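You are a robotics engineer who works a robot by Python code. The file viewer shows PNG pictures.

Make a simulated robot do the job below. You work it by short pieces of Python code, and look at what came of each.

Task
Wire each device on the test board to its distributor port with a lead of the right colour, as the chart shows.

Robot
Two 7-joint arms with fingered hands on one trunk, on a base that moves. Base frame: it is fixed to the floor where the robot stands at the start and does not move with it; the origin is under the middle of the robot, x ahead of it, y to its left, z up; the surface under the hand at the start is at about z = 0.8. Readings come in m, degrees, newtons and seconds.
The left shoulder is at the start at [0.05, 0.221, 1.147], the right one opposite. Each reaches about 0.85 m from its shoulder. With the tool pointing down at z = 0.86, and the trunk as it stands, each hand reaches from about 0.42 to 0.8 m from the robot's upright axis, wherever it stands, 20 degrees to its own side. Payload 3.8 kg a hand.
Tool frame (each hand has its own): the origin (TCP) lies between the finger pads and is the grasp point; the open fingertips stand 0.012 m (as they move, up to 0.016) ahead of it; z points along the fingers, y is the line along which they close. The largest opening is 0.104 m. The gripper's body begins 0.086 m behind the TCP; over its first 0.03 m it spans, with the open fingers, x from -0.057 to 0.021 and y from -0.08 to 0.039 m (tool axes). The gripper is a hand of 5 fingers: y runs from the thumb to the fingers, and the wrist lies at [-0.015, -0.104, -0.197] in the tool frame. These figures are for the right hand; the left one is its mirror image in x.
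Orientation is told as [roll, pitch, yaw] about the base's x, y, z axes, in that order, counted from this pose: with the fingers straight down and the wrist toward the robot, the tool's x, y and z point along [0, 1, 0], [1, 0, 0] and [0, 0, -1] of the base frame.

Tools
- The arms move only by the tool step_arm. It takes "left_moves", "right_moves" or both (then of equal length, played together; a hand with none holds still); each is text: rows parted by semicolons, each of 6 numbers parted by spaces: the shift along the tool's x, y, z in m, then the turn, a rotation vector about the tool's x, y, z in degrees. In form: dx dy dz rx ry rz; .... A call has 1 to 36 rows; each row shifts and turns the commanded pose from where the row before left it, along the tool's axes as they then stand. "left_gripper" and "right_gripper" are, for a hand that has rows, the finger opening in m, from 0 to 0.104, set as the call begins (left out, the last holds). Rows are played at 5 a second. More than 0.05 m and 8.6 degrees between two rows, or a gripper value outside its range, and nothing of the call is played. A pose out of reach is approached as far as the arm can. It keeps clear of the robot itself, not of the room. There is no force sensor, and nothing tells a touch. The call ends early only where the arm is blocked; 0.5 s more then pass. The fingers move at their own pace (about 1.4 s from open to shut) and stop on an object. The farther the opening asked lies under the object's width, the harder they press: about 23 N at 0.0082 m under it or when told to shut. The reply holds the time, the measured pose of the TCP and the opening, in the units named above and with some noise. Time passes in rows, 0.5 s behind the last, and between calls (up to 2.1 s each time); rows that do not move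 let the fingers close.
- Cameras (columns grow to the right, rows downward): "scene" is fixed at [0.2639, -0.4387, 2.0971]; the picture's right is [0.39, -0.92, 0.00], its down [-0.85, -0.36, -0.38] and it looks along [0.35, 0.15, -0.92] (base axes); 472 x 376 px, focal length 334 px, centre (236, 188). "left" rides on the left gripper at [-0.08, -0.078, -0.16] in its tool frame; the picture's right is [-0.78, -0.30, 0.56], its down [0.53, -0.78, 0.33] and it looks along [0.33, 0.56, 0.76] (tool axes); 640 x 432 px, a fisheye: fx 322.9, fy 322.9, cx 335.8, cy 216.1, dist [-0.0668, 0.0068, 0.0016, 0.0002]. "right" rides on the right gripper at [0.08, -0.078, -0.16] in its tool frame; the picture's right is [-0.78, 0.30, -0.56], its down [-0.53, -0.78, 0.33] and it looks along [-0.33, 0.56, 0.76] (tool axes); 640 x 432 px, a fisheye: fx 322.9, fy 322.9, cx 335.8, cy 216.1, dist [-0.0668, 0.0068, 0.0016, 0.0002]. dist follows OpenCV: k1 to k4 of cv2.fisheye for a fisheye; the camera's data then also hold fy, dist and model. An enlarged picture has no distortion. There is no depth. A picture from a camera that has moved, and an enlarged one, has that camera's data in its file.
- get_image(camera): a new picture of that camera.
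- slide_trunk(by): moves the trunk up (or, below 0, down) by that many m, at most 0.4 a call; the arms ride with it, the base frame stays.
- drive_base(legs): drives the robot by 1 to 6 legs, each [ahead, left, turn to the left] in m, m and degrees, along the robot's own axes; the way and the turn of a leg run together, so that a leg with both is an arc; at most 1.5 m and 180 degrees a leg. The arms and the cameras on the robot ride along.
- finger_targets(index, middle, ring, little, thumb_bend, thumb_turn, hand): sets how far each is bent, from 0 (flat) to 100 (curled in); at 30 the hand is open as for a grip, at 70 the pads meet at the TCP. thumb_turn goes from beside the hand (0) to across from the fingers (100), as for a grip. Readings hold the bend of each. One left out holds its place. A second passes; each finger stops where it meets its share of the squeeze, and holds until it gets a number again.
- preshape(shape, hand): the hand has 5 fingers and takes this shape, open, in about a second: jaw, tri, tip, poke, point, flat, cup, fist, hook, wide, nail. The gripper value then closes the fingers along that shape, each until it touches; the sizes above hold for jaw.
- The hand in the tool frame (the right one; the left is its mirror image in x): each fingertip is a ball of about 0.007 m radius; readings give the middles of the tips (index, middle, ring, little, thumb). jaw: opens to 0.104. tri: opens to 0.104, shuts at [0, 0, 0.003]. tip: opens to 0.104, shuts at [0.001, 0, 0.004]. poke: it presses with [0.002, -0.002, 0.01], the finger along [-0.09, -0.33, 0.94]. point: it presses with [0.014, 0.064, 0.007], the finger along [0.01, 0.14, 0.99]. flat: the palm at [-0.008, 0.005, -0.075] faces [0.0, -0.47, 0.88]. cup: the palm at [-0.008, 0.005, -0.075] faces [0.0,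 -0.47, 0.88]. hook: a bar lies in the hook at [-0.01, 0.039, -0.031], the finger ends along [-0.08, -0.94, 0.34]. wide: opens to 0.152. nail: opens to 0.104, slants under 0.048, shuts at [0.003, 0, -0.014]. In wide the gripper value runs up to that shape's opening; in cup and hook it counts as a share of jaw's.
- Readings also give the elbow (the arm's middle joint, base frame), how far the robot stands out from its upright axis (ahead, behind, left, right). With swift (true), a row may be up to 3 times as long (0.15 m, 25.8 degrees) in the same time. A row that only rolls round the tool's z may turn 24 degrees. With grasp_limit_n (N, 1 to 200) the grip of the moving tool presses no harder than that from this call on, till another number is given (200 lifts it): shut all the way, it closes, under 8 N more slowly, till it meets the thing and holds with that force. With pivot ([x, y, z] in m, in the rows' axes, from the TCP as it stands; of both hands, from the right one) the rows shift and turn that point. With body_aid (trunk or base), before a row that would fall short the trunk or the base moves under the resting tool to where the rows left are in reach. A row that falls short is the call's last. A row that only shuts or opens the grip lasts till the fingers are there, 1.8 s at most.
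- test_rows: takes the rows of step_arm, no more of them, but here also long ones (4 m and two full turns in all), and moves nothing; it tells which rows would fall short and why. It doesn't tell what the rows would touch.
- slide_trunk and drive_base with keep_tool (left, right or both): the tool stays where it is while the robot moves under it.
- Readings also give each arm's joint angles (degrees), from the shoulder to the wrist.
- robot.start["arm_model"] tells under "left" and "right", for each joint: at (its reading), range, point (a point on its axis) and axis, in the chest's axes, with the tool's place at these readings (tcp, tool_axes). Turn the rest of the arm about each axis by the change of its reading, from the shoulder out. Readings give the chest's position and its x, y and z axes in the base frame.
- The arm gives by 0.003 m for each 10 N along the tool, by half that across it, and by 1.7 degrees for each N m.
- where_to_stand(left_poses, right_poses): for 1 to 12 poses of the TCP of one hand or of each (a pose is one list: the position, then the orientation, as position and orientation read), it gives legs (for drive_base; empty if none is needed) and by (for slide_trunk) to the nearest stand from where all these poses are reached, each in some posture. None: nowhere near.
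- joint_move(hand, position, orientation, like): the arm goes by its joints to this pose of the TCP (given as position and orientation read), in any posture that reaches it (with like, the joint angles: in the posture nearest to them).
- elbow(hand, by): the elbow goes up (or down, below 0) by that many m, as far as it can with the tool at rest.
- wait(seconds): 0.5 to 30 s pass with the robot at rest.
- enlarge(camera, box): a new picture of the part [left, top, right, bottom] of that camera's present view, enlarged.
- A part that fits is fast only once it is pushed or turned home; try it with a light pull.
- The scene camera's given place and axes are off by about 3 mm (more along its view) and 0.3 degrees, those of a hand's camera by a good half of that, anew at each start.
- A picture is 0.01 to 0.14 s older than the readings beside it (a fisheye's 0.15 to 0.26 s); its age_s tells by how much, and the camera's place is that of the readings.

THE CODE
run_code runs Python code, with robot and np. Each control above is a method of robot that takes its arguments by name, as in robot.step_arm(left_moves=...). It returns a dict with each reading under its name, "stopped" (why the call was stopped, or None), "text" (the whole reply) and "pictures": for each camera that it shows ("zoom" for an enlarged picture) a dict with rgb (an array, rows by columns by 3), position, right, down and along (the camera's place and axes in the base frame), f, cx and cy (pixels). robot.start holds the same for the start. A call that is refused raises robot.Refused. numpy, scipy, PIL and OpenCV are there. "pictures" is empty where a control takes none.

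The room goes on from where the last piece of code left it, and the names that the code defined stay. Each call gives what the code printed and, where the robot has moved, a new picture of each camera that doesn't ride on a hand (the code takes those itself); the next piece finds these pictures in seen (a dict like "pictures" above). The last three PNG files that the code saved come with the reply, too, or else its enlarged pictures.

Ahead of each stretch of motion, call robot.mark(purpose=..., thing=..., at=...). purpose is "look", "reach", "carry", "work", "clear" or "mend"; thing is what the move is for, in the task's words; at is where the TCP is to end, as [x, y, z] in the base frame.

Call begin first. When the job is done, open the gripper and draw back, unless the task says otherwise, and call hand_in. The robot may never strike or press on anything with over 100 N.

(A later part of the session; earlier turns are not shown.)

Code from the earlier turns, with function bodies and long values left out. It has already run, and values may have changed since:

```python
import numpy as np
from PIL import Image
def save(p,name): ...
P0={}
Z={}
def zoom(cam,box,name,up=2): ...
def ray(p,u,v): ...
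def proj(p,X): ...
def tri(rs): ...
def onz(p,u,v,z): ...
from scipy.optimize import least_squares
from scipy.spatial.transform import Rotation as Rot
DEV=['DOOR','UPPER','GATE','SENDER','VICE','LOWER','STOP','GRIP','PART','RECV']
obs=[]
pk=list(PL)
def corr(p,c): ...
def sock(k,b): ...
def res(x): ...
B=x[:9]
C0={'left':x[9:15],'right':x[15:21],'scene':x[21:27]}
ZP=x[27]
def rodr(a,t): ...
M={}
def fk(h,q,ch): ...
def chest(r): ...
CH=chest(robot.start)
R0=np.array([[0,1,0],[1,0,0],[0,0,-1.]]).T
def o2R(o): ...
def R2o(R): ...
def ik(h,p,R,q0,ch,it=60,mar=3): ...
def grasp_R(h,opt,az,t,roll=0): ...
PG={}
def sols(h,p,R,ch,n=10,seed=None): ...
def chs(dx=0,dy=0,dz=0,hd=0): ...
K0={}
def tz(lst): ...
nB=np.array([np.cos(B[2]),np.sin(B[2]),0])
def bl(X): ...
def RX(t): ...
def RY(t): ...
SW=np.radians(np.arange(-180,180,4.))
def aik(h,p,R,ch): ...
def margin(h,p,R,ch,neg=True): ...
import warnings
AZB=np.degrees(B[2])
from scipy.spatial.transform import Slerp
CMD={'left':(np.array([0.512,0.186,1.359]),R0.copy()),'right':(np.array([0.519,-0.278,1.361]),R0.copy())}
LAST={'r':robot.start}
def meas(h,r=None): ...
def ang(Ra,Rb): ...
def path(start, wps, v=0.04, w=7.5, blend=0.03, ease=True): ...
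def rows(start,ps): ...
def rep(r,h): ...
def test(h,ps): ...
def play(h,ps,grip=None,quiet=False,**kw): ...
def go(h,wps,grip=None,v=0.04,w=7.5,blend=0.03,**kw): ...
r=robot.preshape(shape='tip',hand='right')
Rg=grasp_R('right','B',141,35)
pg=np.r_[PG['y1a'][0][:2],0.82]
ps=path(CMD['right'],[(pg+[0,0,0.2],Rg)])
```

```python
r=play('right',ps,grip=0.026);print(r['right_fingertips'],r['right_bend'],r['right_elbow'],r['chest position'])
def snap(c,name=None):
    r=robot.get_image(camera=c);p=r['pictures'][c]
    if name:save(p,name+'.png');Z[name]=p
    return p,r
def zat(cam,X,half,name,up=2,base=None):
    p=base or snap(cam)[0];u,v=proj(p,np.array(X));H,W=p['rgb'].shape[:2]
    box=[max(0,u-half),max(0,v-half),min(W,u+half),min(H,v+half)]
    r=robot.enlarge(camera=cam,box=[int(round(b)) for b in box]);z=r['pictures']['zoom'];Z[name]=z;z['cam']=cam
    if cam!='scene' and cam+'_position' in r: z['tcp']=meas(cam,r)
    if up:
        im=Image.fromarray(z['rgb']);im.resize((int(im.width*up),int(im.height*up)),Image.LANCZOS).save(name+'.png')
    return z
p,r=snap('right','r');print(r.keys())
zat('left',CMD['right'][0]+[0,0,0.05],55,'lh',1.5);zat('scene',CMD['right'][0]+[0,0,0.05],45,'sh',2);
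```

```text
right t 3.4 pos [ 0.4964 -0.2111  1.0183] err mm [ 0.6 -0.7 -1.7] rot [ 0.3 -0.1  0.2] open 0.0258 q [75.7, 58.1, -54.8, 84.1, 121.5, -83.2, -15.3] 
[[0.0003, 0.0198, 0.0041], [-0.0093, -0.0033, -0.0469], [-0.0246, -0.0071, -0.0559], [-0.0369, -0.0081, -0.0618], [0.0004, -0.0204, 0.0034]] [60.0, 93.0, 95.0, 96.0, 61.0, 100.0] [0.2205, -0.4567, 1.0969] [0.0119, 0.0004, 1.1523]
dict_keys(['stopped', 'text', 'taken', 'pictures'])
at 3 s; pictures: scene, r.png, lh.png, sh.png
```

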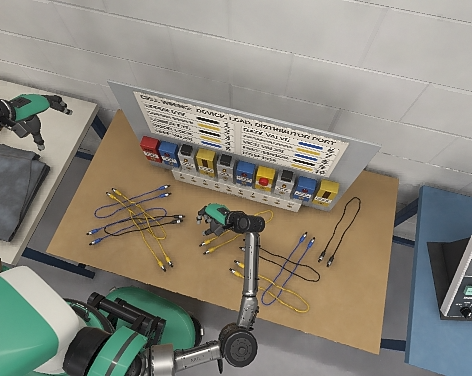

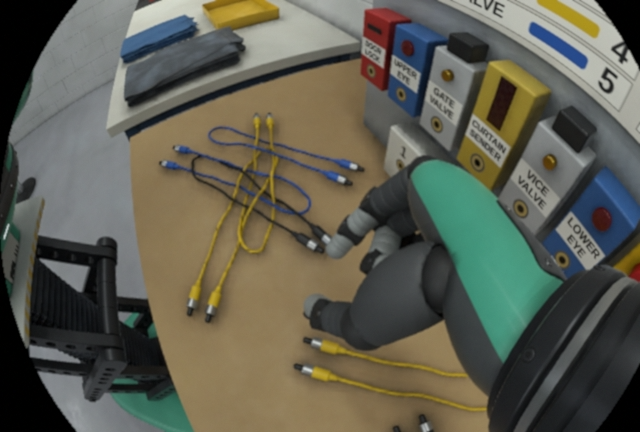

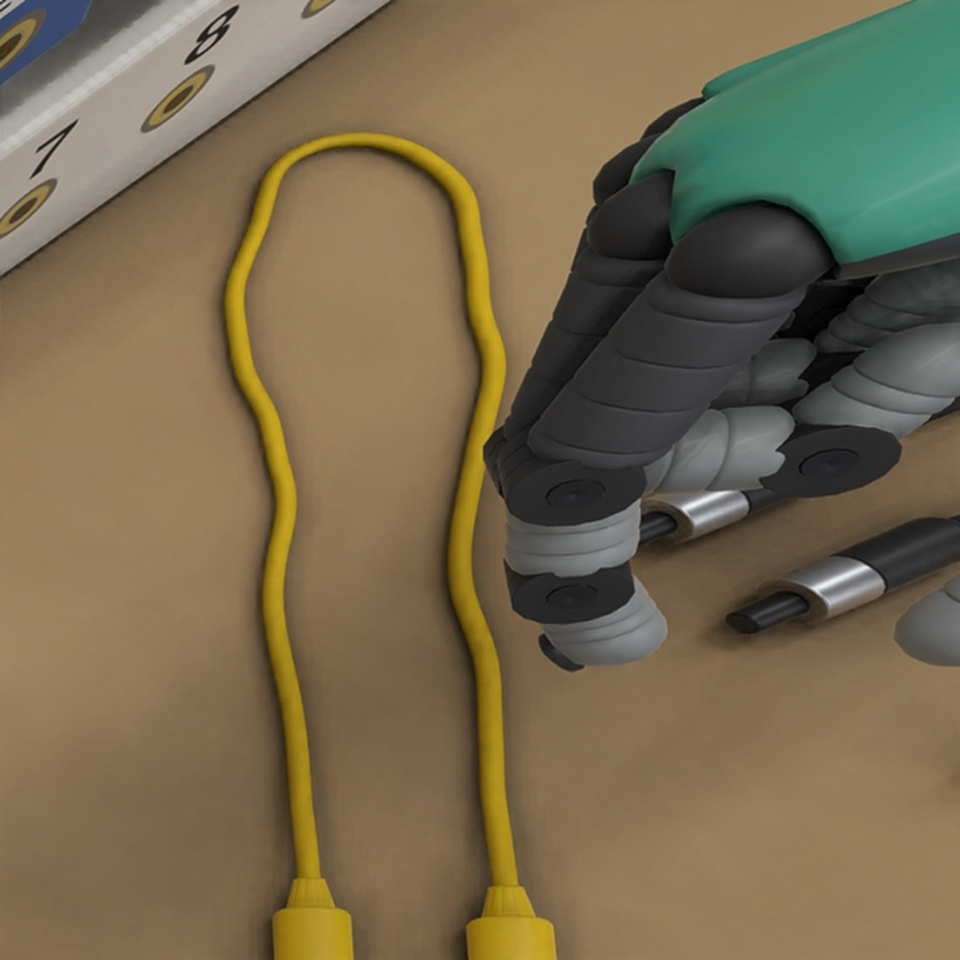

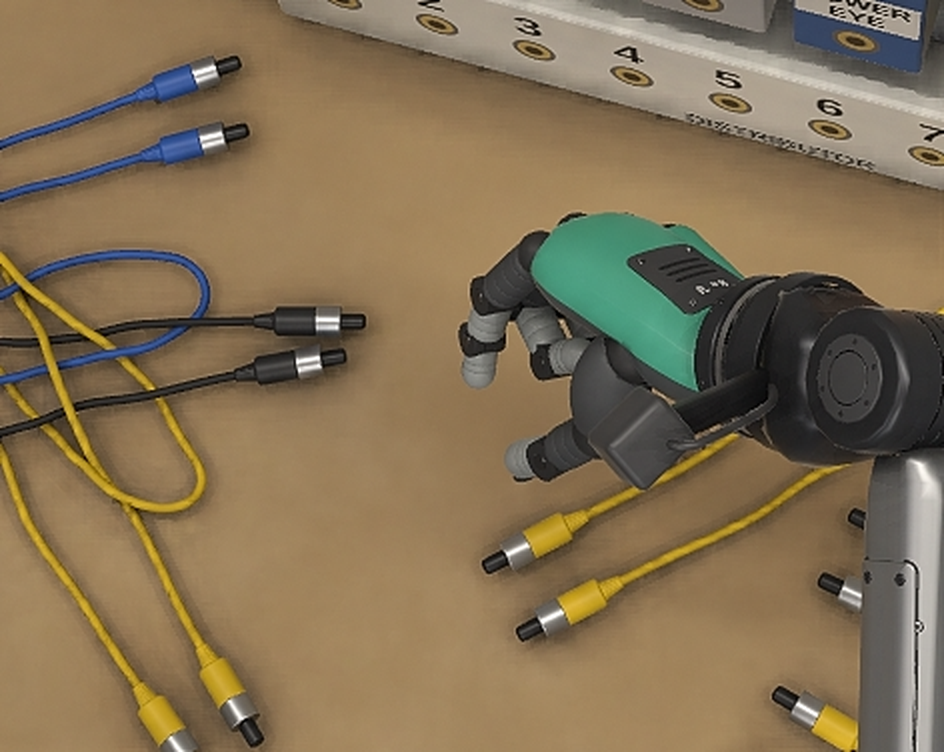

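```python
import cv2
from scipy.ndimage import map_coordinates,gaussian_filter
def cR(p): return np.c_[p['right'],p['down'],p['along']]
MOUNT={c:np.zeros(6) for c in('left','right','scene')}
def mcorr(p,m,dv=None):
    q={k:v for k,v in p.items()};R=Rot.from_matrix(cR(p)).as_matrix();pos=np.array(p['position'])+R@m[:3];R=R@Rot.from_rotvec(m[3:]).as_matrix()
    if dv is not None: pos=pos+dv[:3];R=Rot.from_rotvec(dv[3:]).as_matrix()@R
    q['position']=pos;q['right'],q['down'],q['along']=R.T;return q
for c in MOUNT:
    R=cR(P0[c]);MOUNT[c]=np.r_[R.T@C0[c][:3],R.T@C0[c][3:]]
def cal(p): return mcorr(p,MOUNT[p['cam']])
def samp(p,uv,img=None):
    img=p['rgb'] if img is None else img
    return cv2.remap(img.astype(np.float32),(uv[...,0]-0.5).astype(np.float32),(uv[...,1]-0.5).astype(np.float32),cv2.INTER_LINEAR,borderValue=(-1,-1,-1))
def bax(): n=np.array([np.cos(B[2]),np.sin(B[2]),0]);return n,np.array([-n[1],n[0],0])
def rect(q,X,half=0.02,res=0.0002):
    n,t=bax();g=np.arange(-half,half+res/2,res);a,b=np.meshgrid(g,g);W=X-a[...,None]*t-b[...,None]*np.array([0,0,1.])
    return samp(q,proj(q,W.reshape(-1,3)).reshape(len(g),len(g),2)),g
TEMP=None
def findsock(q,k,half=0.024):
    X=sock(k,B);im,g=rect(q,X,half);n,t=bax()
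    gg=np.arange(-45,46)*0.0002;rr=np.hypot(*np.meshgrid(gg,gg))
    f=im[...,0]-0.5*im[...,2]
    T=np.where((rr>0.004)&(rr<0.0075),1.,0).astype(np.float32);T=cv2.GaussianBlur(T,(0,0),2)
    c=cv2.matchTemplate(f.astype(np.float32),T,cv2.TM_CCOEFF_NORMED);j,i=np.unravel_index(c.argmax(),c.shape)
    if not(0<i<c.shape[1]-1 and 0<j<c.shape[0]-1):return None,0,im
    di=(c[j,i-1]-c[j,i+1])/(2*(c[j,i-1]-2*c[j,i]+c[j,i+1]));dj=(c[j-1,i]-c[j+1,i])/(2*(c[j-1,i]-2*c[j,i]+c[j+1,i]))
    a=g[0]+(i+di+45)*0.0002;b=g[0]+(j+dj+45)*0.0002;Y=X-a*t-b*np.array([0,0,1.])
    im=np.clip(im,0,255).astype(np.uint8).copy();cv2.circle(im,(int(round((i+di+45)*8)),int(round((j+dj+45)*8))),37*8,(0,255,0),1,cv2.LINE_AA,3)
    return Y,c[j,i],im
def sheet(ims,name,cols=6):
    h=max(i.shape[0] for i in ims);w=max(i.shape[1] for i in ims);n=len(ims);S=np.zeros((h*((n+cols-1)//cols),w*min(cols,n),3),np.uint8)
    for j,i in enumerate(ims):S[j//cols*h:j//cols*h+i.shape[0],j%cols*w:j%cols*w+i.shape[1]]=np.clip(i,0,255)
    Image.fromarray(S).save(name+'.png')
SOBS=[]  # (view id, cam, camdata, socket, u, v)
def slim(p): return {k:v for k,v in p.items() if k!='rgb'}
def addobs(p,vid,keys,thr=0.6,ims=None,half=0.024):
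    q=cal(p);H,W=p['rgb'].shape[:2]
    for k in keys:
        X=sock(k,B)
        if (X-q['position'])@q['along']<0.02:continue
        u,v=proj(q,X)
        if not(15<u<W-15 and 15<v<H-15):continue
        Y,sc,im=findsock(q,k,half)
        if Y is not None and sc>thr:
            SOBS.append((vid,p['cam'],slim(p),k,*proj(q,Y)))
            if ims is not None: cv2.putText(im,'%s %s %.2f'%(vid,k,sc),(2,14),0,0.5,(255,0,0));ims.append(im)
ALL=list(range(1,11))+DEV
ims=[]
for nm,cam,vid in[('r1','right','r0'),('r2','right','r0'),('l1','left','l0')]:
    Z[nm]['cam']=cam;addobs(Z[nm],vid,ALL,ims=ims)
base=snap('right')[0]
for k in['DOOR','GATE','VICE','LOWER',1]:
    z=zat('right',sock(k,B),55,'t',0,base);addobs(z,'r1',ALL,ims=ims)
base=snap('scene')[0]
for k in['UPPER',4,'LOWER',9,'PART']:
    z=zat('scene',sock(k,B),32,'t',0,base);addobs(z,'s',ALL,ims=ims)
print(len(ims));sheet([cv2.resize(i,(160,160)) for i in ims],'socks',10)
```

```text
67
at 3 s; pictures: socks.png
```

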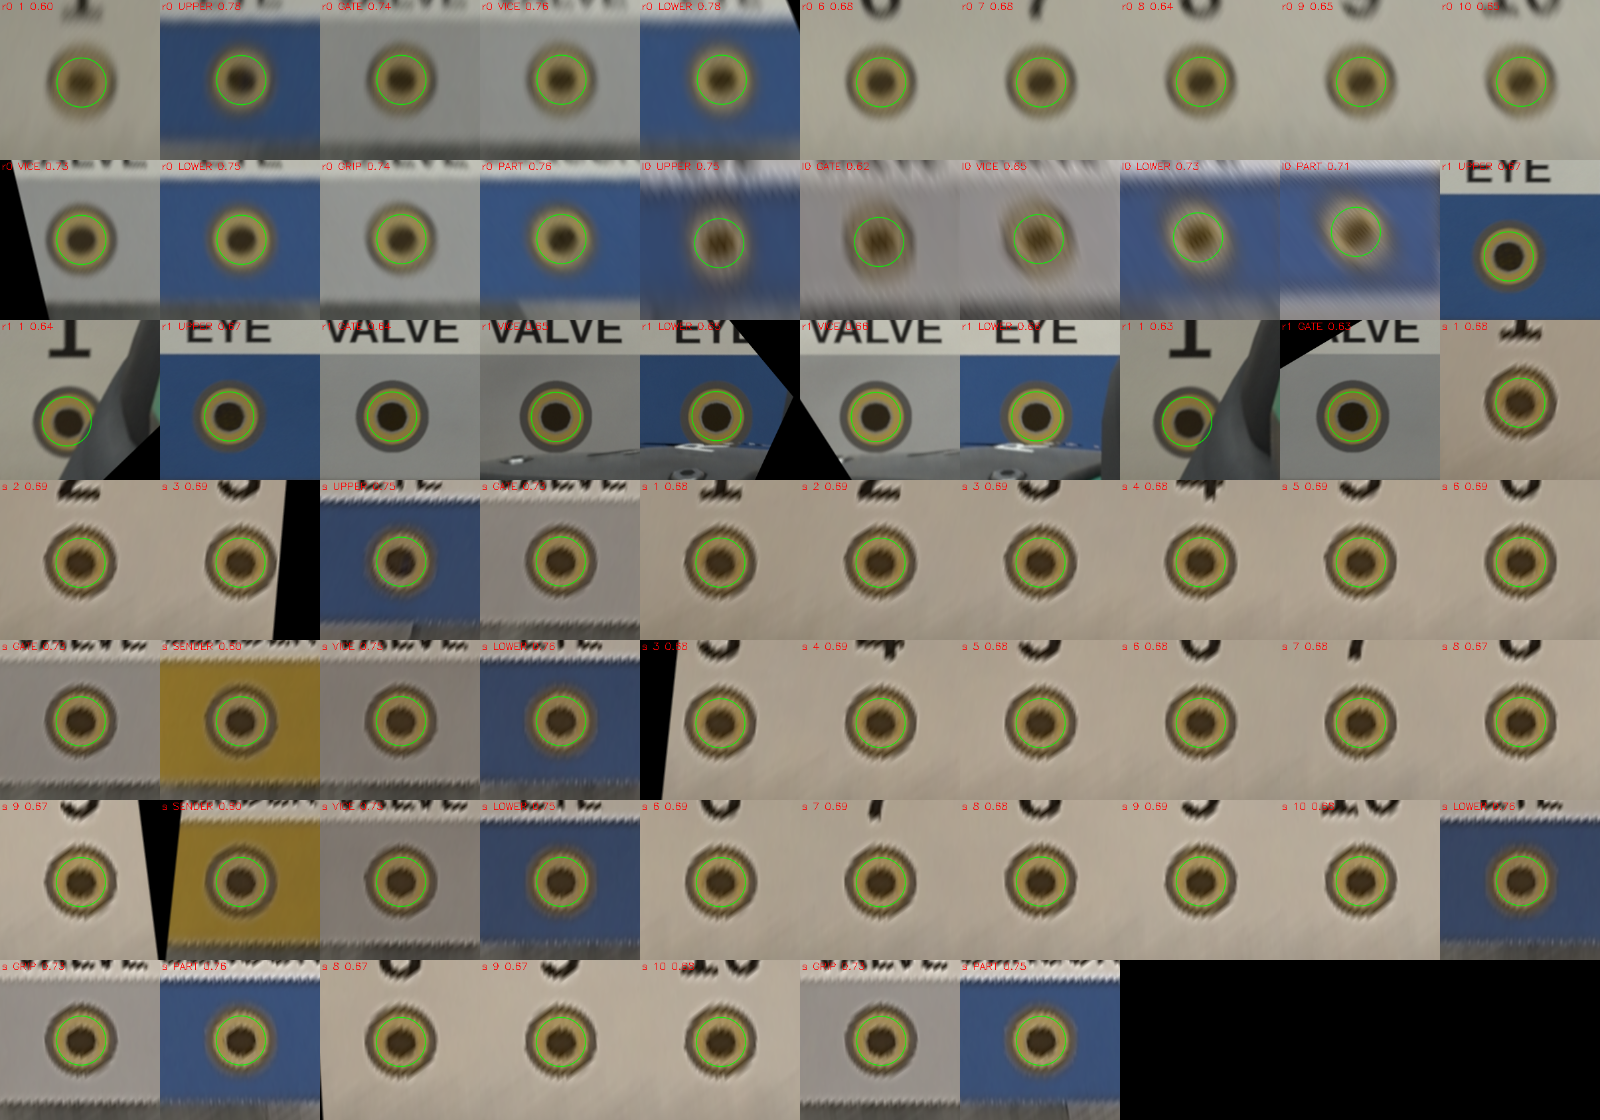

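```python
def findsock(q,k,half=0.024):
    X=sock(k,B);im,g=rect(q,X,half);n,t=bax();m=37
    gg=np.arange(-m,m+1)*0.0002;rr=np.hypot(*np.meshgrid(gg,gg))
    f=im[...,0]+0.5*im[...,1]-0.5*im[...,2]
    T=cv2.GaussianBlur(np.where(rr>0.0045,1.,0).astype(np.float32),(0,0),2.5);mk=(rr<0.0074).astype(np.float32)
    c=cv2.matchTemplate(f.astype(np.float32),T,cv2.TM_CCOEFF_NORMED,mask=mk);c[~np.isfinite(c)]=0;c[c>1.01]=0;j,i=np.unravel_index(c.argmax(),c.shape)
    if not(0<i<c.shape[1]-1 and 0<j<c.shape[0]-1):return None,0,im
    di=(c[j,i-1]-c[j,i+1])/(2*(c[j,i-1]-2*c[j,i]+c[j,i+1]));dj=(c[j-1,i]-c[j+1,i])/(2*(c[j-1,i]-2*c[j,i]+c[j+1,i]))
    a=g[0]+(i+di+m)*0.0002;b=g[0]+(j+dj+m)*0.0002;Y=X-a*t-b*np.array([0,0,1.])
    im=np.clip(im,0,255).astype(np.uint8).copy();cv2.circle(im,(int(round((i+di+m)*8)),int(round((j+dj+m)*8))),42*8,(0,255,0),1,cv2.LINE_AA,3)
    return Y,c[j,i],im
SOBS=[];ims=[]
for nm,cam,vid in[('r1','right','r0'),('r2','right','r0'),('l1','left','l0')]: addobs(Z[nm],vid,ALL,0.85,ims=ims)
base=snap('right')[0]
for k in['DOOR','GATE','VICE',1]: addobs(zat('right',sock(k,B),55,'t',0,base),'r1',ALL,0.9,ims=ims)
base=snap('left')[0]
for k in['UPPER',4,'LOWER']: addobs(zat('left',sock(k,B),45,'t',0,base),'l0',ALL,0.85,ims=ims)
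base=snap('scene')[0]
for k in['UPPER',5,'PART']: addobs(zat('scene',sock(k,B),32,'t',0,base),'s',ALL,0.85,ims=ims)
sheet([cv2.resize(i,(120,120)) for i in ims],'socks',12)
POBS=[({'s':'s','l':'l0','r':'r0'}[nm[0]],cam,slim(Z[nm]),k,u,v) for nm,cam,k,u,v in obs if k in pk]
VD={}
def BA(fix=False,usep=True):
    global B,ZP,VD
    vids=sorted({o[0] for o in SOBS if o[1]!='scene'});cams=['left','right','scene'];OB=SOBS+(POBS if usep else [])
    grp={}
    for o in OB:
        p=o[2];R=Rot.from_matrix(cR(p)).as_matrix();o_,d=ray(p,o[4],o[5]);g=grp.setdefault((o[0],o[1]),[np.array(p['position']),R,[],[]]);g[2].append(R.T@d);g[3].append(o[3])
    def f(x):
        b=x[:9];r=[];pl=x[28+6*len(vids):].reshape(-1,2);SK={k:sock(k,b) for k in ALL}
        if usep:SK.update({k:np.r_[pl[i],x[27]] for i,k in enumerate(pk)})
        for (vid,cam),(pos,R,ds,ks) in grp.items():
            m=x[9+6*cams.index(cam):][:6];dv=x[28+6*vids.index(vid):][:6] if vid in vids else np.zeros(6)
            o=pos+R@m[:3]+dv[:3];RR=Rot.from_rotvec(dv[3:]).as_matrix()@R@Rot.from_rotvec(m[3:]).as_matrix()
            w=np.array([SK[k] for k in ks])-o;sg=np.array([0.0012 if k in pk else 0.0003 for k in ks])
            r.append((np.cross(w,np.array(ds)@RR.T)/sg[:,None]).ravel())
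        for i,s in enumerate((.6,.6,1)): r+=[x[9+6*i:12+6*i]/(0.003*s),x[12+6*i:15+6*i]/np.radians(0.3*s)]
        r.append((x[28:28+6*len(vids)].reshape(-1,6)/np.r_[[0.0007]*3,[np.radians(0.1)]*3]).ravel());r.append([(x[27]-ZP)/0.05])
        if fix:r.append((b[5:9]-[0.072,0.05,0,0])/1e-5)
        return np.concatenate(r)
    x0=np.r_[B,np.concatenate([MOUNT[c] for c in cams]),ZP,np.concatenate([VD.get(v,np.zeros(6)) for v in vids]),np.concatenate([PG[k][0][:2] for k in pk]) if usep else []]
    s=least_squares(f,x0,loss='soft_l1',x_scale=0.001);x=s.x;B=x[:9];ZP=x[27]
    for i,c in enumerate(cams):MOUNT[c]=x[9+6*i:15+6*i]
    VD={v:x[28+6*i:34+6*i] for i,v in enumerate(vids)}
    sd=np.sqrt(np.diag(np.linalg.inv(s.jac.T@s.jac)))
    print('cost',round(s.cost,1),len(s.fun),'B',np.round(B,5),'ZP',ZP,'\nsd',sd[:9],sd[27]);print(x[9:27].reshape(3,6)*1e3)
BA();print({k:v*1e3 for k,v in VD.items()})
```

```text
cost 51.8 451 B [ 0.7147 -0.2328  0.1232  0.9687  0.8544  0.0717  0.0498  0.0002  0.    ] ZP 0.8164441060944023 
sd [0.002  0.0014 0.0022 0.0025 0.003  0.0003 0.0002 0.0003 0.0001] 0.003348495594336391
[[ 0.7801  0.7798 -3.0724  0.402   2.8381  0.3343]
 [-1.1379 -0.5829  1.333  -0.0497  1.8925  0.2158]
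 [-0.772  -2.0167 -4.3288 -0.1789 -6.0625 -1.6709]]
{'l0': array([-0.2632, -0.1062,  0.0836, -0.5054,  0.2891, -0.3702]), 'r0': array([ 0.005 ,  0.1029, -0.8398,  0.7662,  0.5735,  0.9484]), 'r1': array([ 0.2396, -0.0474,  0.328 , -0.648 , -0.9858, -2.113 ])}
at 3 s; pictures: socks.png
```

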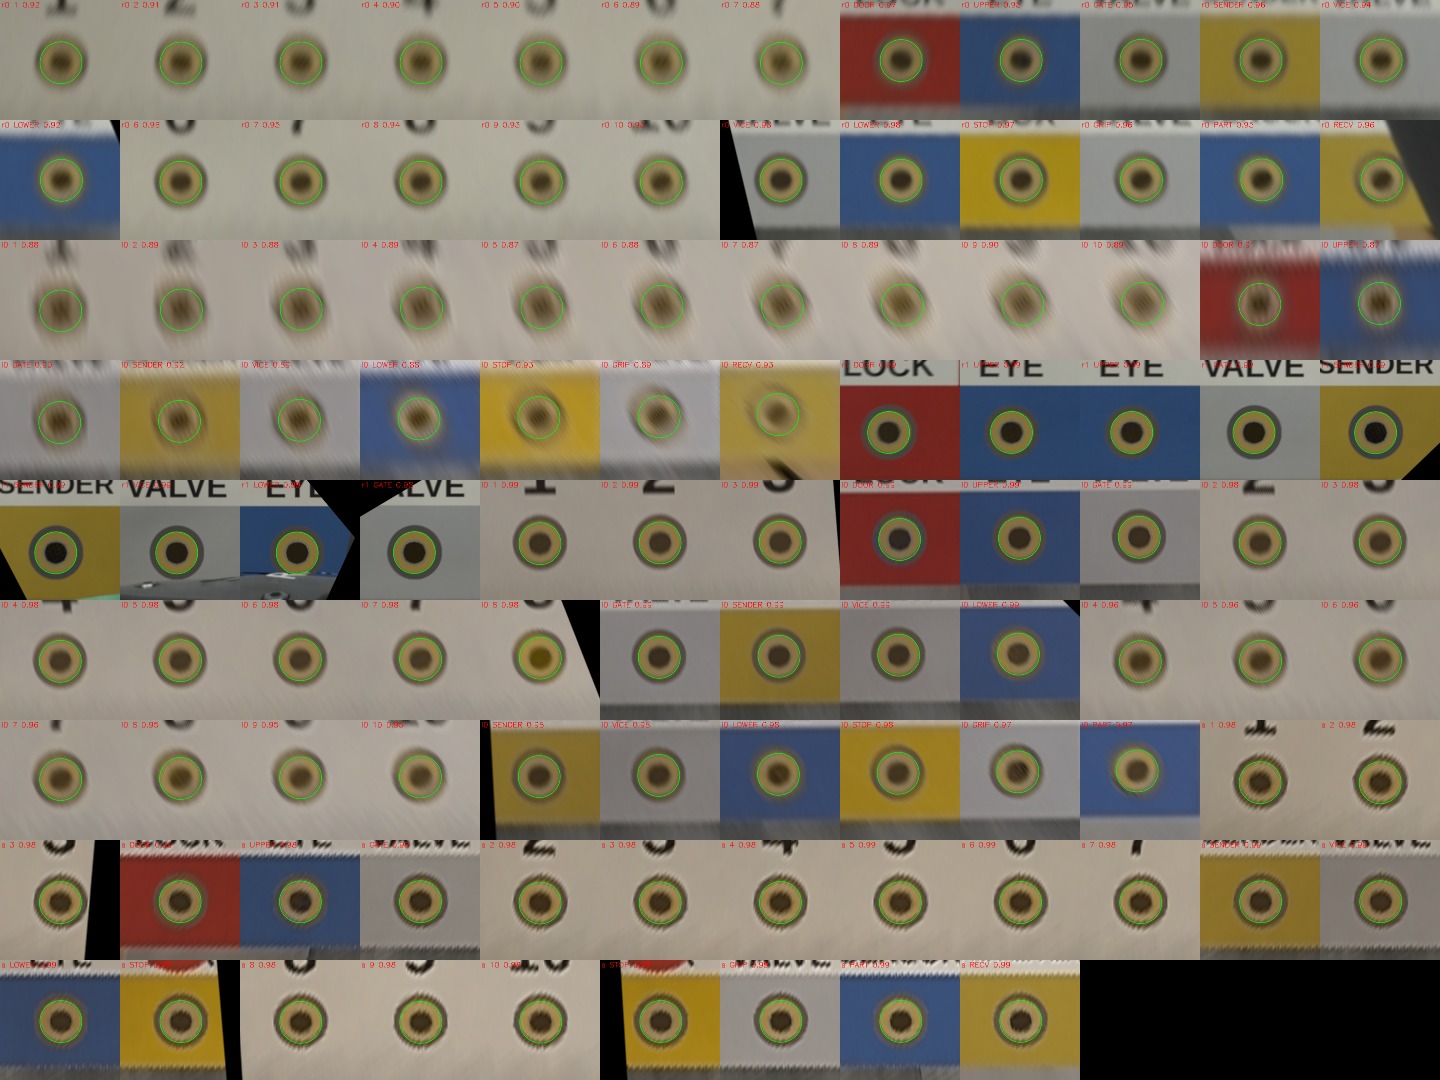

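```python
BA(True)
X=np.r_[(PG['y1a'][0][:2]+PG['y1b'][0][:2])/2,ZP]+[-0.005,0.005,0]
zat('right',X,40,'pr',2);zat('left',X,25,'pl',1.5);zat('scene',X,16,'psc',2);
```

```text
cost 52.7 455 B [ 0.7165 -0.2334  0.1227  0.9671  0.8522  0.072   0.05    0.      0.    ] ZP 0.8137808457046124 
sd [0.0013 0.0011 0.0023 0.0016 0.0017 0.     0.     0.     0.    ] 0.0020254306406278914
[[ 0.1798  1.0548 -3.7011  1.2719  1.6741  0.4359]
 [-0.5466 -0.1176  1.2971  0.2362  2.3779  0.9361]
 [-0.0283 -0.9671 -7.7435  1.0447 -5.6054 -1.3595]]
at 3 s; pictures: pr.png, pl.png, psc.png
```

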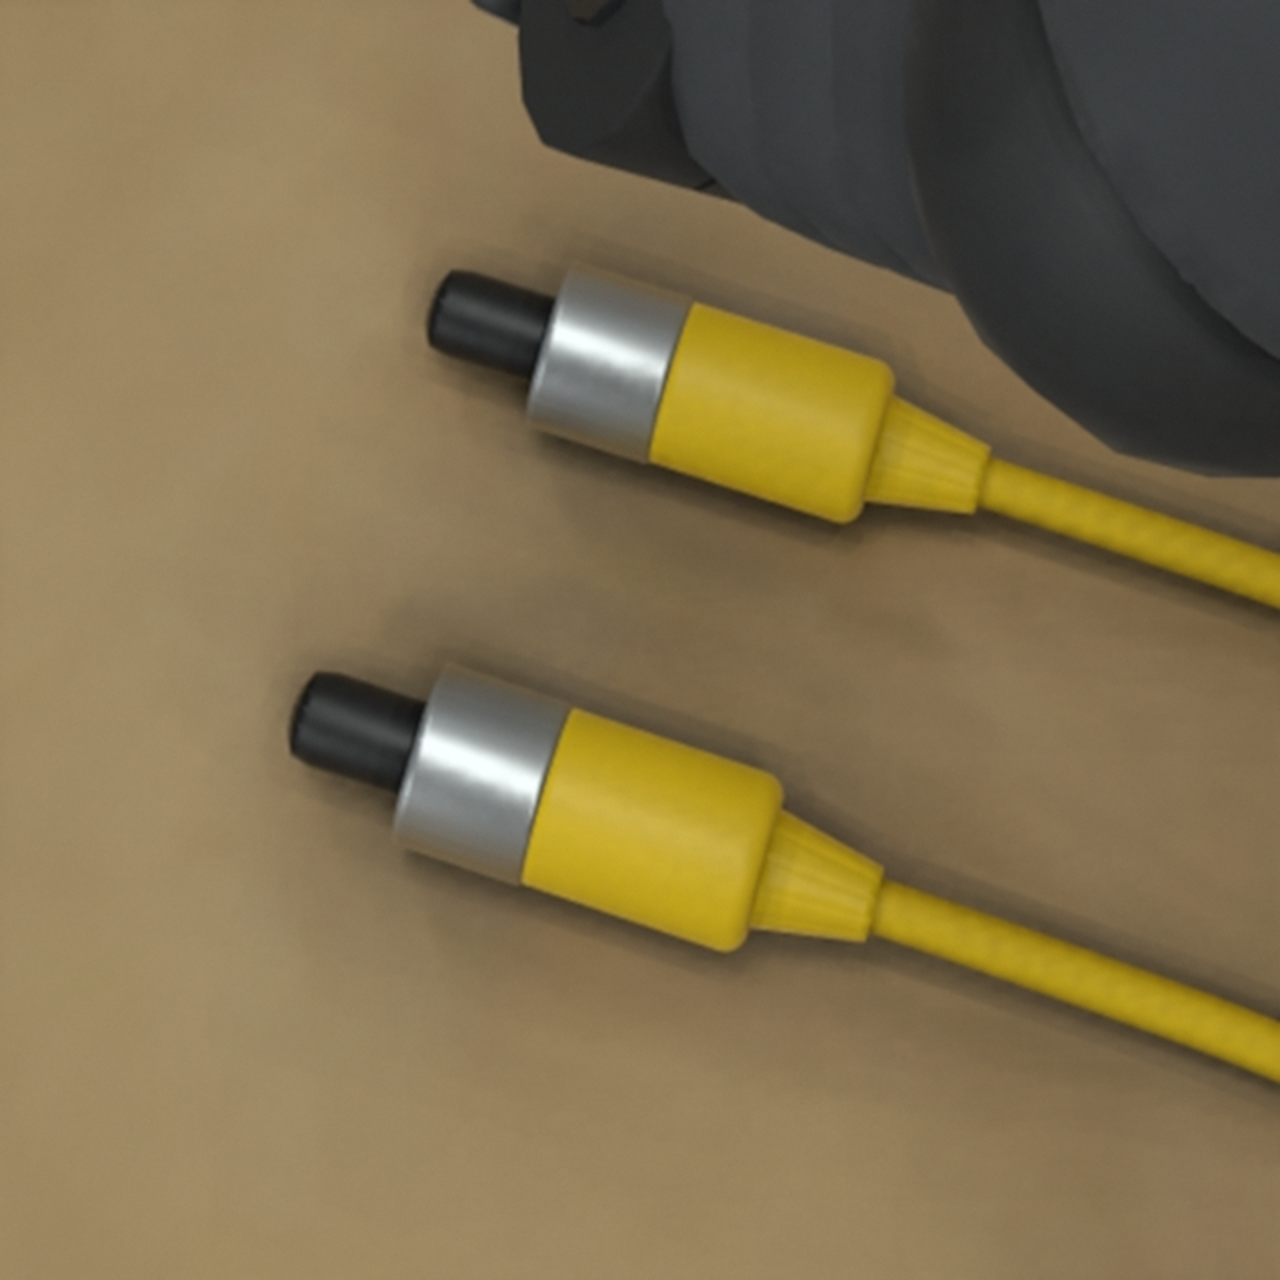

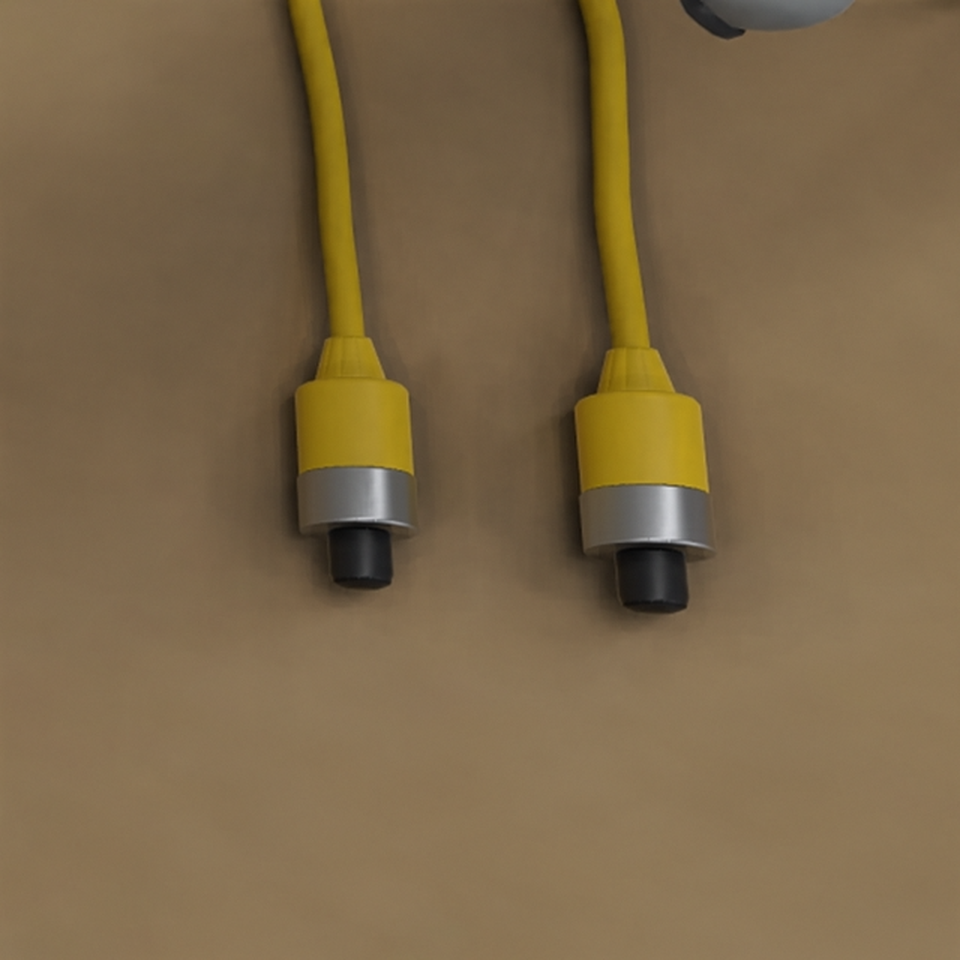

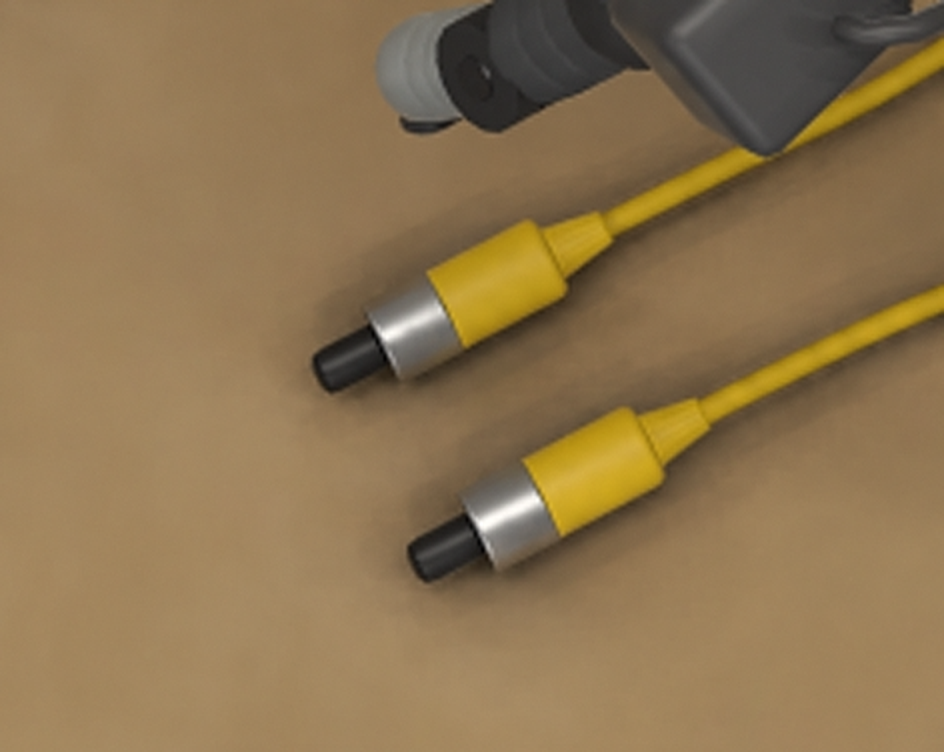

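```python
DIM=np.array([0.012,0.0037,0.012,0.0075,0.032,0.0075,0.042]) # pin len, pin r, ring len, ring r, body end, body r, relief end
def unit(v):return v/np.linalg.norm(v)
def contour(F,d,c,D=None):
    Lp,rp,Lr,Rr,Lb,Rb,Lc=DIM if D is None else D
    w=c-F;e1=unit(w-d*(w@d));e2=np.cross(d,e1);dist=w@e1;P=[];T=[];G=[]
    def side(ss,rs,g):
        for sg in(1,-1):
            for s,r in zip(ss,rs):
                k=r/dist;P.append(F+s*d+r*(k*e1+sg*np.sqrt(1-k*k)*e2));T.append(d+sg*e2*(rs[-1]-rs[0])/(ss[-1]-ss[0]));G.append(g)
    def arc(s,r,g,sgn=1,n=9,lim=60):
        for a in np.radians(np.linspace(-lim,lim,n)):
            P.append(F+s*d+r*(sgn*np.cos(a)*e1+np.sin(a)*e2));T.append(-sgn*np.sin(a)*e1+np.cos(a)*e2);G.append(g)
    side(np.linspace(0.004,Lp-0.002,7),[rp]*7,0)
    arc(Lp,rp-0.001,1,-1 if (w-Lp*d)@d>0 else 1,5,45)
    arc(-0.0002,Rr-0.0002,2,1,9,55)
    side(np.linspace(-0.0015,-Lr+0.001,5),[Rr]*5,3)
    arc(-Lr,Rr,4,1,13,70)
    side(np.linspace(-Lr-0.001,-Lb+0.003,9),[Rb]*9,5)
    arc(-Lb,Rb-0.001,6,1 if (w+Lb*d)@d>0 else -1,7,65)
    side(np.linspace(-Lb-0.004,-Lc+0.001,4),np.interp(np.linspace(0.004,Lc-Lb-0.001,4),[0,Lc-Lb],[0.0048,0.003]),7)
    return np.array(P),np.array(T),np.array(G)
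def prep(p,sig=1.0):
    if '_g' not in p: p['_g']=cv2.GaussianBlur(np.sqrt(p['rgb'].astype(np.float32)+4)*16,(0,0),sig)
    return p['_g']
def edges(q,img,F,d,rng_m,skip=(),D=None):
    P,T,G=contour(F,d,q['position'],D);uv=proj(q,P);tv=proj(q,P+T*1e-4)-uv;tv/=np.linalg.norm(tv,axis=1)[:,None];n=np.c_[-tv[:,1],tv[:,0]]
    w=unit(F-q['position']);pp=proj(q,P+1e-4*np.cross(T/np.linalg.norm(T,axis=1)[:,None],w))-uv;sc=np.abs((pp*n).sum(1))/1e-4 # px per m
    t=np.linspace(-1,1,41)[None,:]*(rng_m*sc)[:,None];pr=0
    for o in(-1.5,0,1.5):
        L=uv[:,None,:]+t[...,None]*n[:,None,:]+o*tv[:,None,:];pr=pr+samp(q,L+0.7*n[:,None,:],img)-samp(q,L-0.7*n[:,None,:],img)
    g=np.linalg.norm(pr,axis=2)/3;gw=g*(1-0.35*np.linspace(-1,1,41)**2);i=np.clip(gw.argmax(1),1,39);a=np.arange(len(i));den=g[a,i-1]-2*g[a,i]+g[a,i+1]
    di=np.clip(np.where(den<0,(g[a,i-1]-g[a,i+1])/(2*den-1e-9),0),-1,1);off=(i+di-20)/20*rng_m*sc
    H,W=img.shape[:2];ok=(g[a,i]>4)&(i>1)&(i<39)&(uv[:,0]>8)&(uv[:,0]<W-8)&(uv[:,1]>8)&(uv[:,1]<H-8)&~np.isin(G,skip)
    return uv+off[:,None]*n,n,sc,np.minimum(g[a,i]/15,1)*ok,G
def dvec(az,el):return np.array([np.cos(az)*np.cos(el),np.sin(az)*np.cos(el),np.sin(el)])
def fitplug(views,F,d,zp=None,elp=None,skip=(),rngs=(0.002,0.0012,0.0007,0.0005),fitdim=False,prior=None,ws=None):
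    # views: calibrated cams with rgb; returns F,d,quality
    x=np.r_[F,np.arctan2(d[1],d[0]),np.arcsin(d[2])];x0=x.copy()
    if fitdim:x=np.r_[x,DIM]
    ws=ws or [1]*len(views)
    for rg in rngs:
        E=[edges(q,prep(q),x[:3],dvec(*x[3:5]),rg,skip,x[5:] if fitdim else None) for q in views]
        def f(x):
            r=[]
            for q,(e,n,sc,w,G),wv in zip(views,E,ws):
                uv=proj(q,contour(x[:3],dvec(*x[3:5]),q['position'],x[5:] if fitdim else None)[0]);r.append(((uv-e)*n).sum(1)/sc/max(0.0001,rg/5)*w*wv)
            return np.concatenate(r)
        def g(x):
            r=f(x);r=np.sign(r)*np.sqrt(np.log1p(r*r));pr=[(x[:3]-x0[:3])/0.02,(x[3:5]-x0[3:5])/0.5]
            if zp is not None:pr.append([(x[2]-zp[0])/zp[1]])
            if elp is not None:pr.append([(x[4]-elp[0])/elp[1]])
            if prior is not None:pr.append(prior(x[:3],dvec(*x[3:5])))
            return np.concatenate([r]+pr)
        s=least_squares(g,x,x_scale=np.r_[[1e-3]*3,.03,.03,[1e-3]*(len(x)-5)],max_nfev=15);x=s.x
    r=f(x);w=np.concatenate([e[3] for e in E]);ql=np.mean((np.abs(r)<1.5)&(w>0.3))
    out=(x[:3],dvec(*x[3:5]),ql)
    return out+(x[5:],) if fitdim else out
def draw(q,F,d,up=1.5,extra=(),crop=None,D=None):
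    im=cv2.resize(q['rgb'],None,fx=up,fy=up,interpolation=cv2.INTER_CUBIC).copy()
    uv=proj(q,contour(F,d,q['position'],D)[0])*up
    for u,v in uv:cv2.circle(im,(int((u-.5)*8),int((v-.5)*8)),10,(255,0,0),-1,cv2.LINE_AA,3)
    for X in extra:
        for u,v in np.atleast_2d(proj(q,X))*up:cv2.circle(im,(int((u-.5)*8),int((v-.5)*8)),10,(0,255,0),-1,cv2.LINE_AA,3)
    return im
def azel(d):return np.round(np.degrees([np.arctan2(d[1],d[0]),np.arcsin(d[2])]),1)
V=[cal(Z[n]) for n in('pr','pl','psc')]
for px in[[(548,348),(358,527),(387,346)],[(412,758),(648,545),(484,538)]]:
    F0,e=tri([ray(q,u/s,v/s) for q,(u,v),s in zip(V,px,(2,1.5,2))]);print(F0,e)
    for q,(u,v),s in zip(V,px,(2,1.5,2)):
        F,d,ql,D=fitplug([q],onz(q,u/s,v/s,ZP),dvec(np.radians(141),0),zp=(ZP,1e-5),elp=(0,1e-4),fitdim=True);print(F,azel(d),ql,D*1e3)
        if q is V[0]:im=draw(q,F,d,2,D=D)
Image.fromarray(im).save('fit.png')
```

```text
[ 0.478  -0.1965  0.8096] [np.float64(0.0008334861194660267), np.float64(0.0009451176005127963), np.float64(0.000740017226420612)]
[ 0.4777 -0.1965  0.8138] [141.8  -0. ] 0.9047619047619048 [11.178   3.7007 12.0947  7.3631 31.5137  7.0636 40.7547]
[ 0.4776 -0.1941  0.8138] [141.9   0. ] 0.9166666666666666 [11.1554  3.7329 11.8782  7.4633 31.5398  7.1716 41.2173]
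[ 0.4767 -0.1968  0.8138] [141.4  -0. ] 0.7976190476190477 [11.5423  3.7753 12.0882  7.3112 31.822   7.0692 32.8221]
[ 0.4557 -0.2249  0.8097] [np.float64(0.001109546631323309), np.float64(0.001448113776779561), np.float64(0.001132188605626473)]
[ 0.4559 -0.2244  0.8138] [141.9  -0. ] 0.9047619047619048 [11.1605  3.7178 12.0709  7.3434 31.4718  7.0522 41.0015]
[ 0.4555 -0.2221  0.8138] [141.9   0. ] 0.7380952380952381 [11.1275  3.7419 13.7601  7.4765 33.5289  7.169  40.5796]
[ 0.4545 -0.2248  0.8138] [141.4  -0. ] 0.8928571428571429 [11.5525  3.7124 12.0738  7.3013 31.4501  7.0623 40.4192]
at 3 s; pictures: fit.png
```

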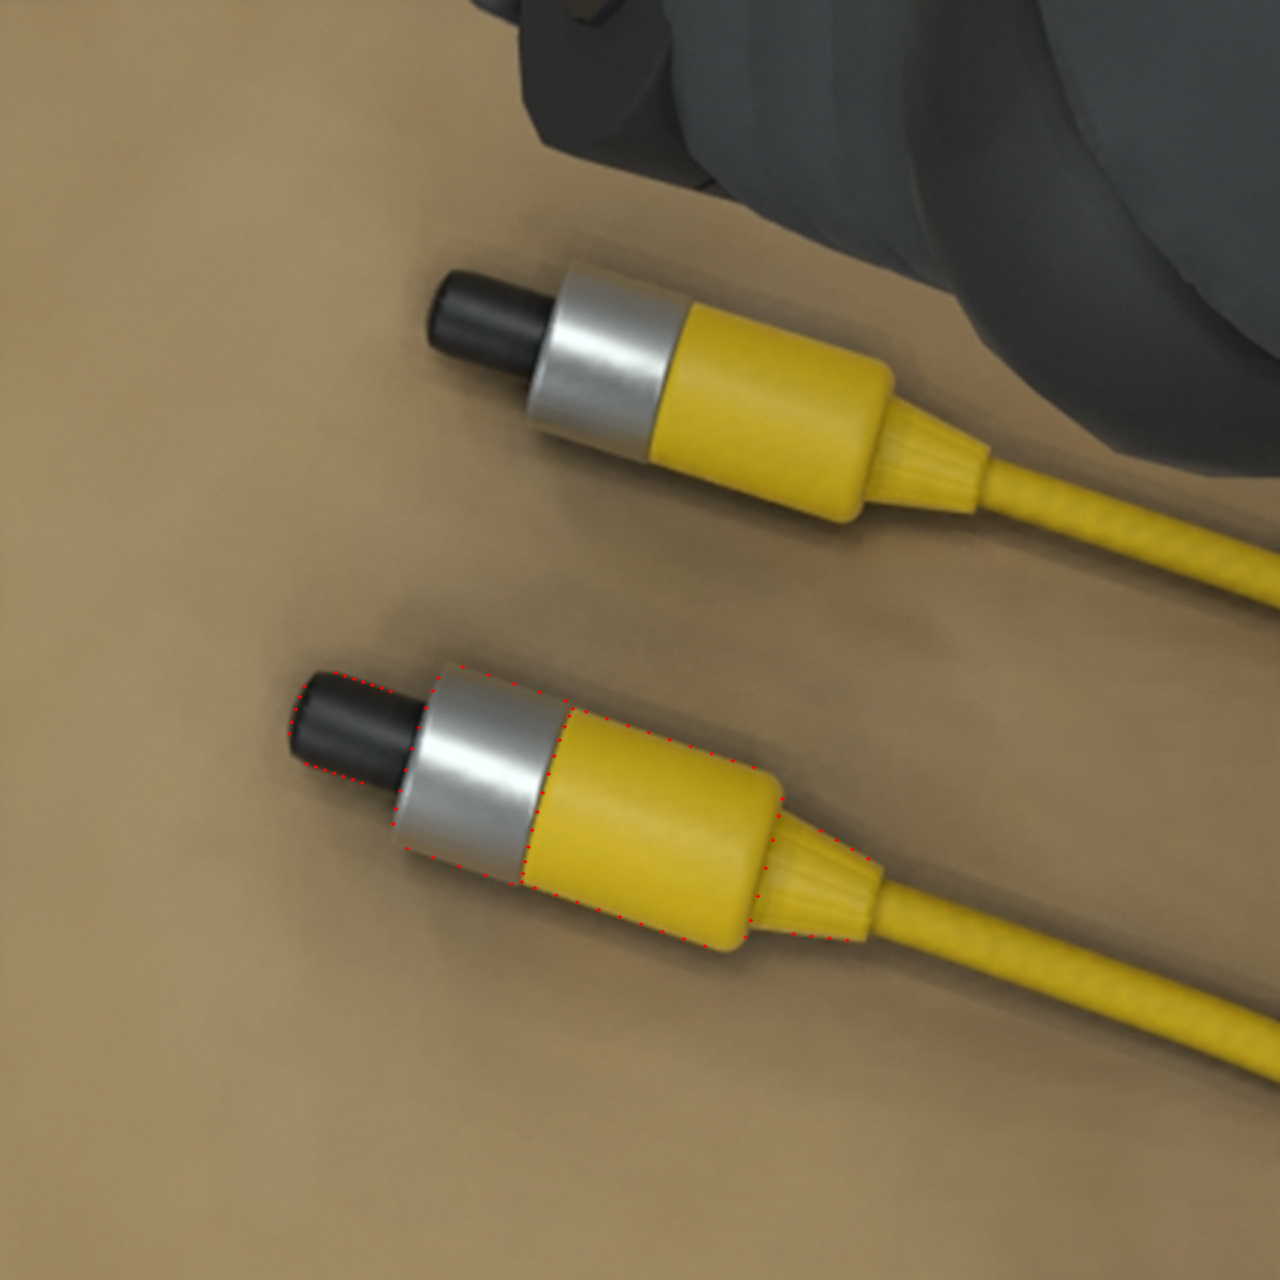

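```python
TILT=35
def tcp_for(F,d,Rg,s=0.022,dz=0.001): return F-s*d-0.004*Rg[:,2]+[0,0,dz]
F=np.array([0.478,-0.1965,0.8085]);d=dvec(np.radians(141.8),0);Rg=grasp_R('right','B',141.8,TILT)
r=go('right',[(tcp_for(F,d,Rg)+[0,0,0.035],Rg)],grip=0.024)
snap('right','r')
z=zat('right',F-0.015*d+[-0.01,-0.01,0],80,'pr2',0)
DIM=np.array([0.0113,0.00375,0.0122,0.0075,0.032,0.0072,0.0415])
for F0 in (F,np.array([0.4557,-0.2247,0.8085])):
    out=[]
    for nm in('pr','pr2'):
        q=cal(Z[nm]);F1,d1,ql=fitplug([q],F0,d,elp=(0,1e-3),rngs=(0.003,0.002,0.001,0.0005,0.0005));print(nm,F1,azel(d1),ql);out.append((q['position'],unit(F1-q['position'])))
    print(tri(out))
Image.fromarray(draw(q,F1,d1)).save('fit.png')
zat('left',CMD['right'][0]+[0,0,0.0],30,'lh',1.5);
```

```text
right t 5.7 pos [ 0.4965 -0.2122  0.8486] err mm [-0.6 -0.7  0.8] rot [ 0.  -0.1 -0.3] open 0.0252 q [60.5, 54.4, -58.9, 76.8, 118.8, -72.2, -32.6] 
pr [ 0.4779 -0.1952  0.8082] [141.8   0. ] 0.9404761904761905
pr2 [ 0.4771 -0.1959  0.8098] [141.2   0. ] 0.5476190476190477
(array([ 0.4775, -0.1951,  0.808 ]), [np.float64(0.0003750165968386653), np.float64(0.0003750165968386389)])
pr [ 0.4558 -0.2234  0.8076] [141.9   0. ] 0.9047619047619048
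pr2 [ 0.4548 -0.2243  0.8105] [141.5   0. ] 0.8809523809523809
(array([ 0.4553, -0.2238,  0.8091]), [np.float64(0.0005792555785810476), np.float64(0.0005792555785810715)])
at 6 s; pictures: scene, r.png, fit.png, lh.png
```

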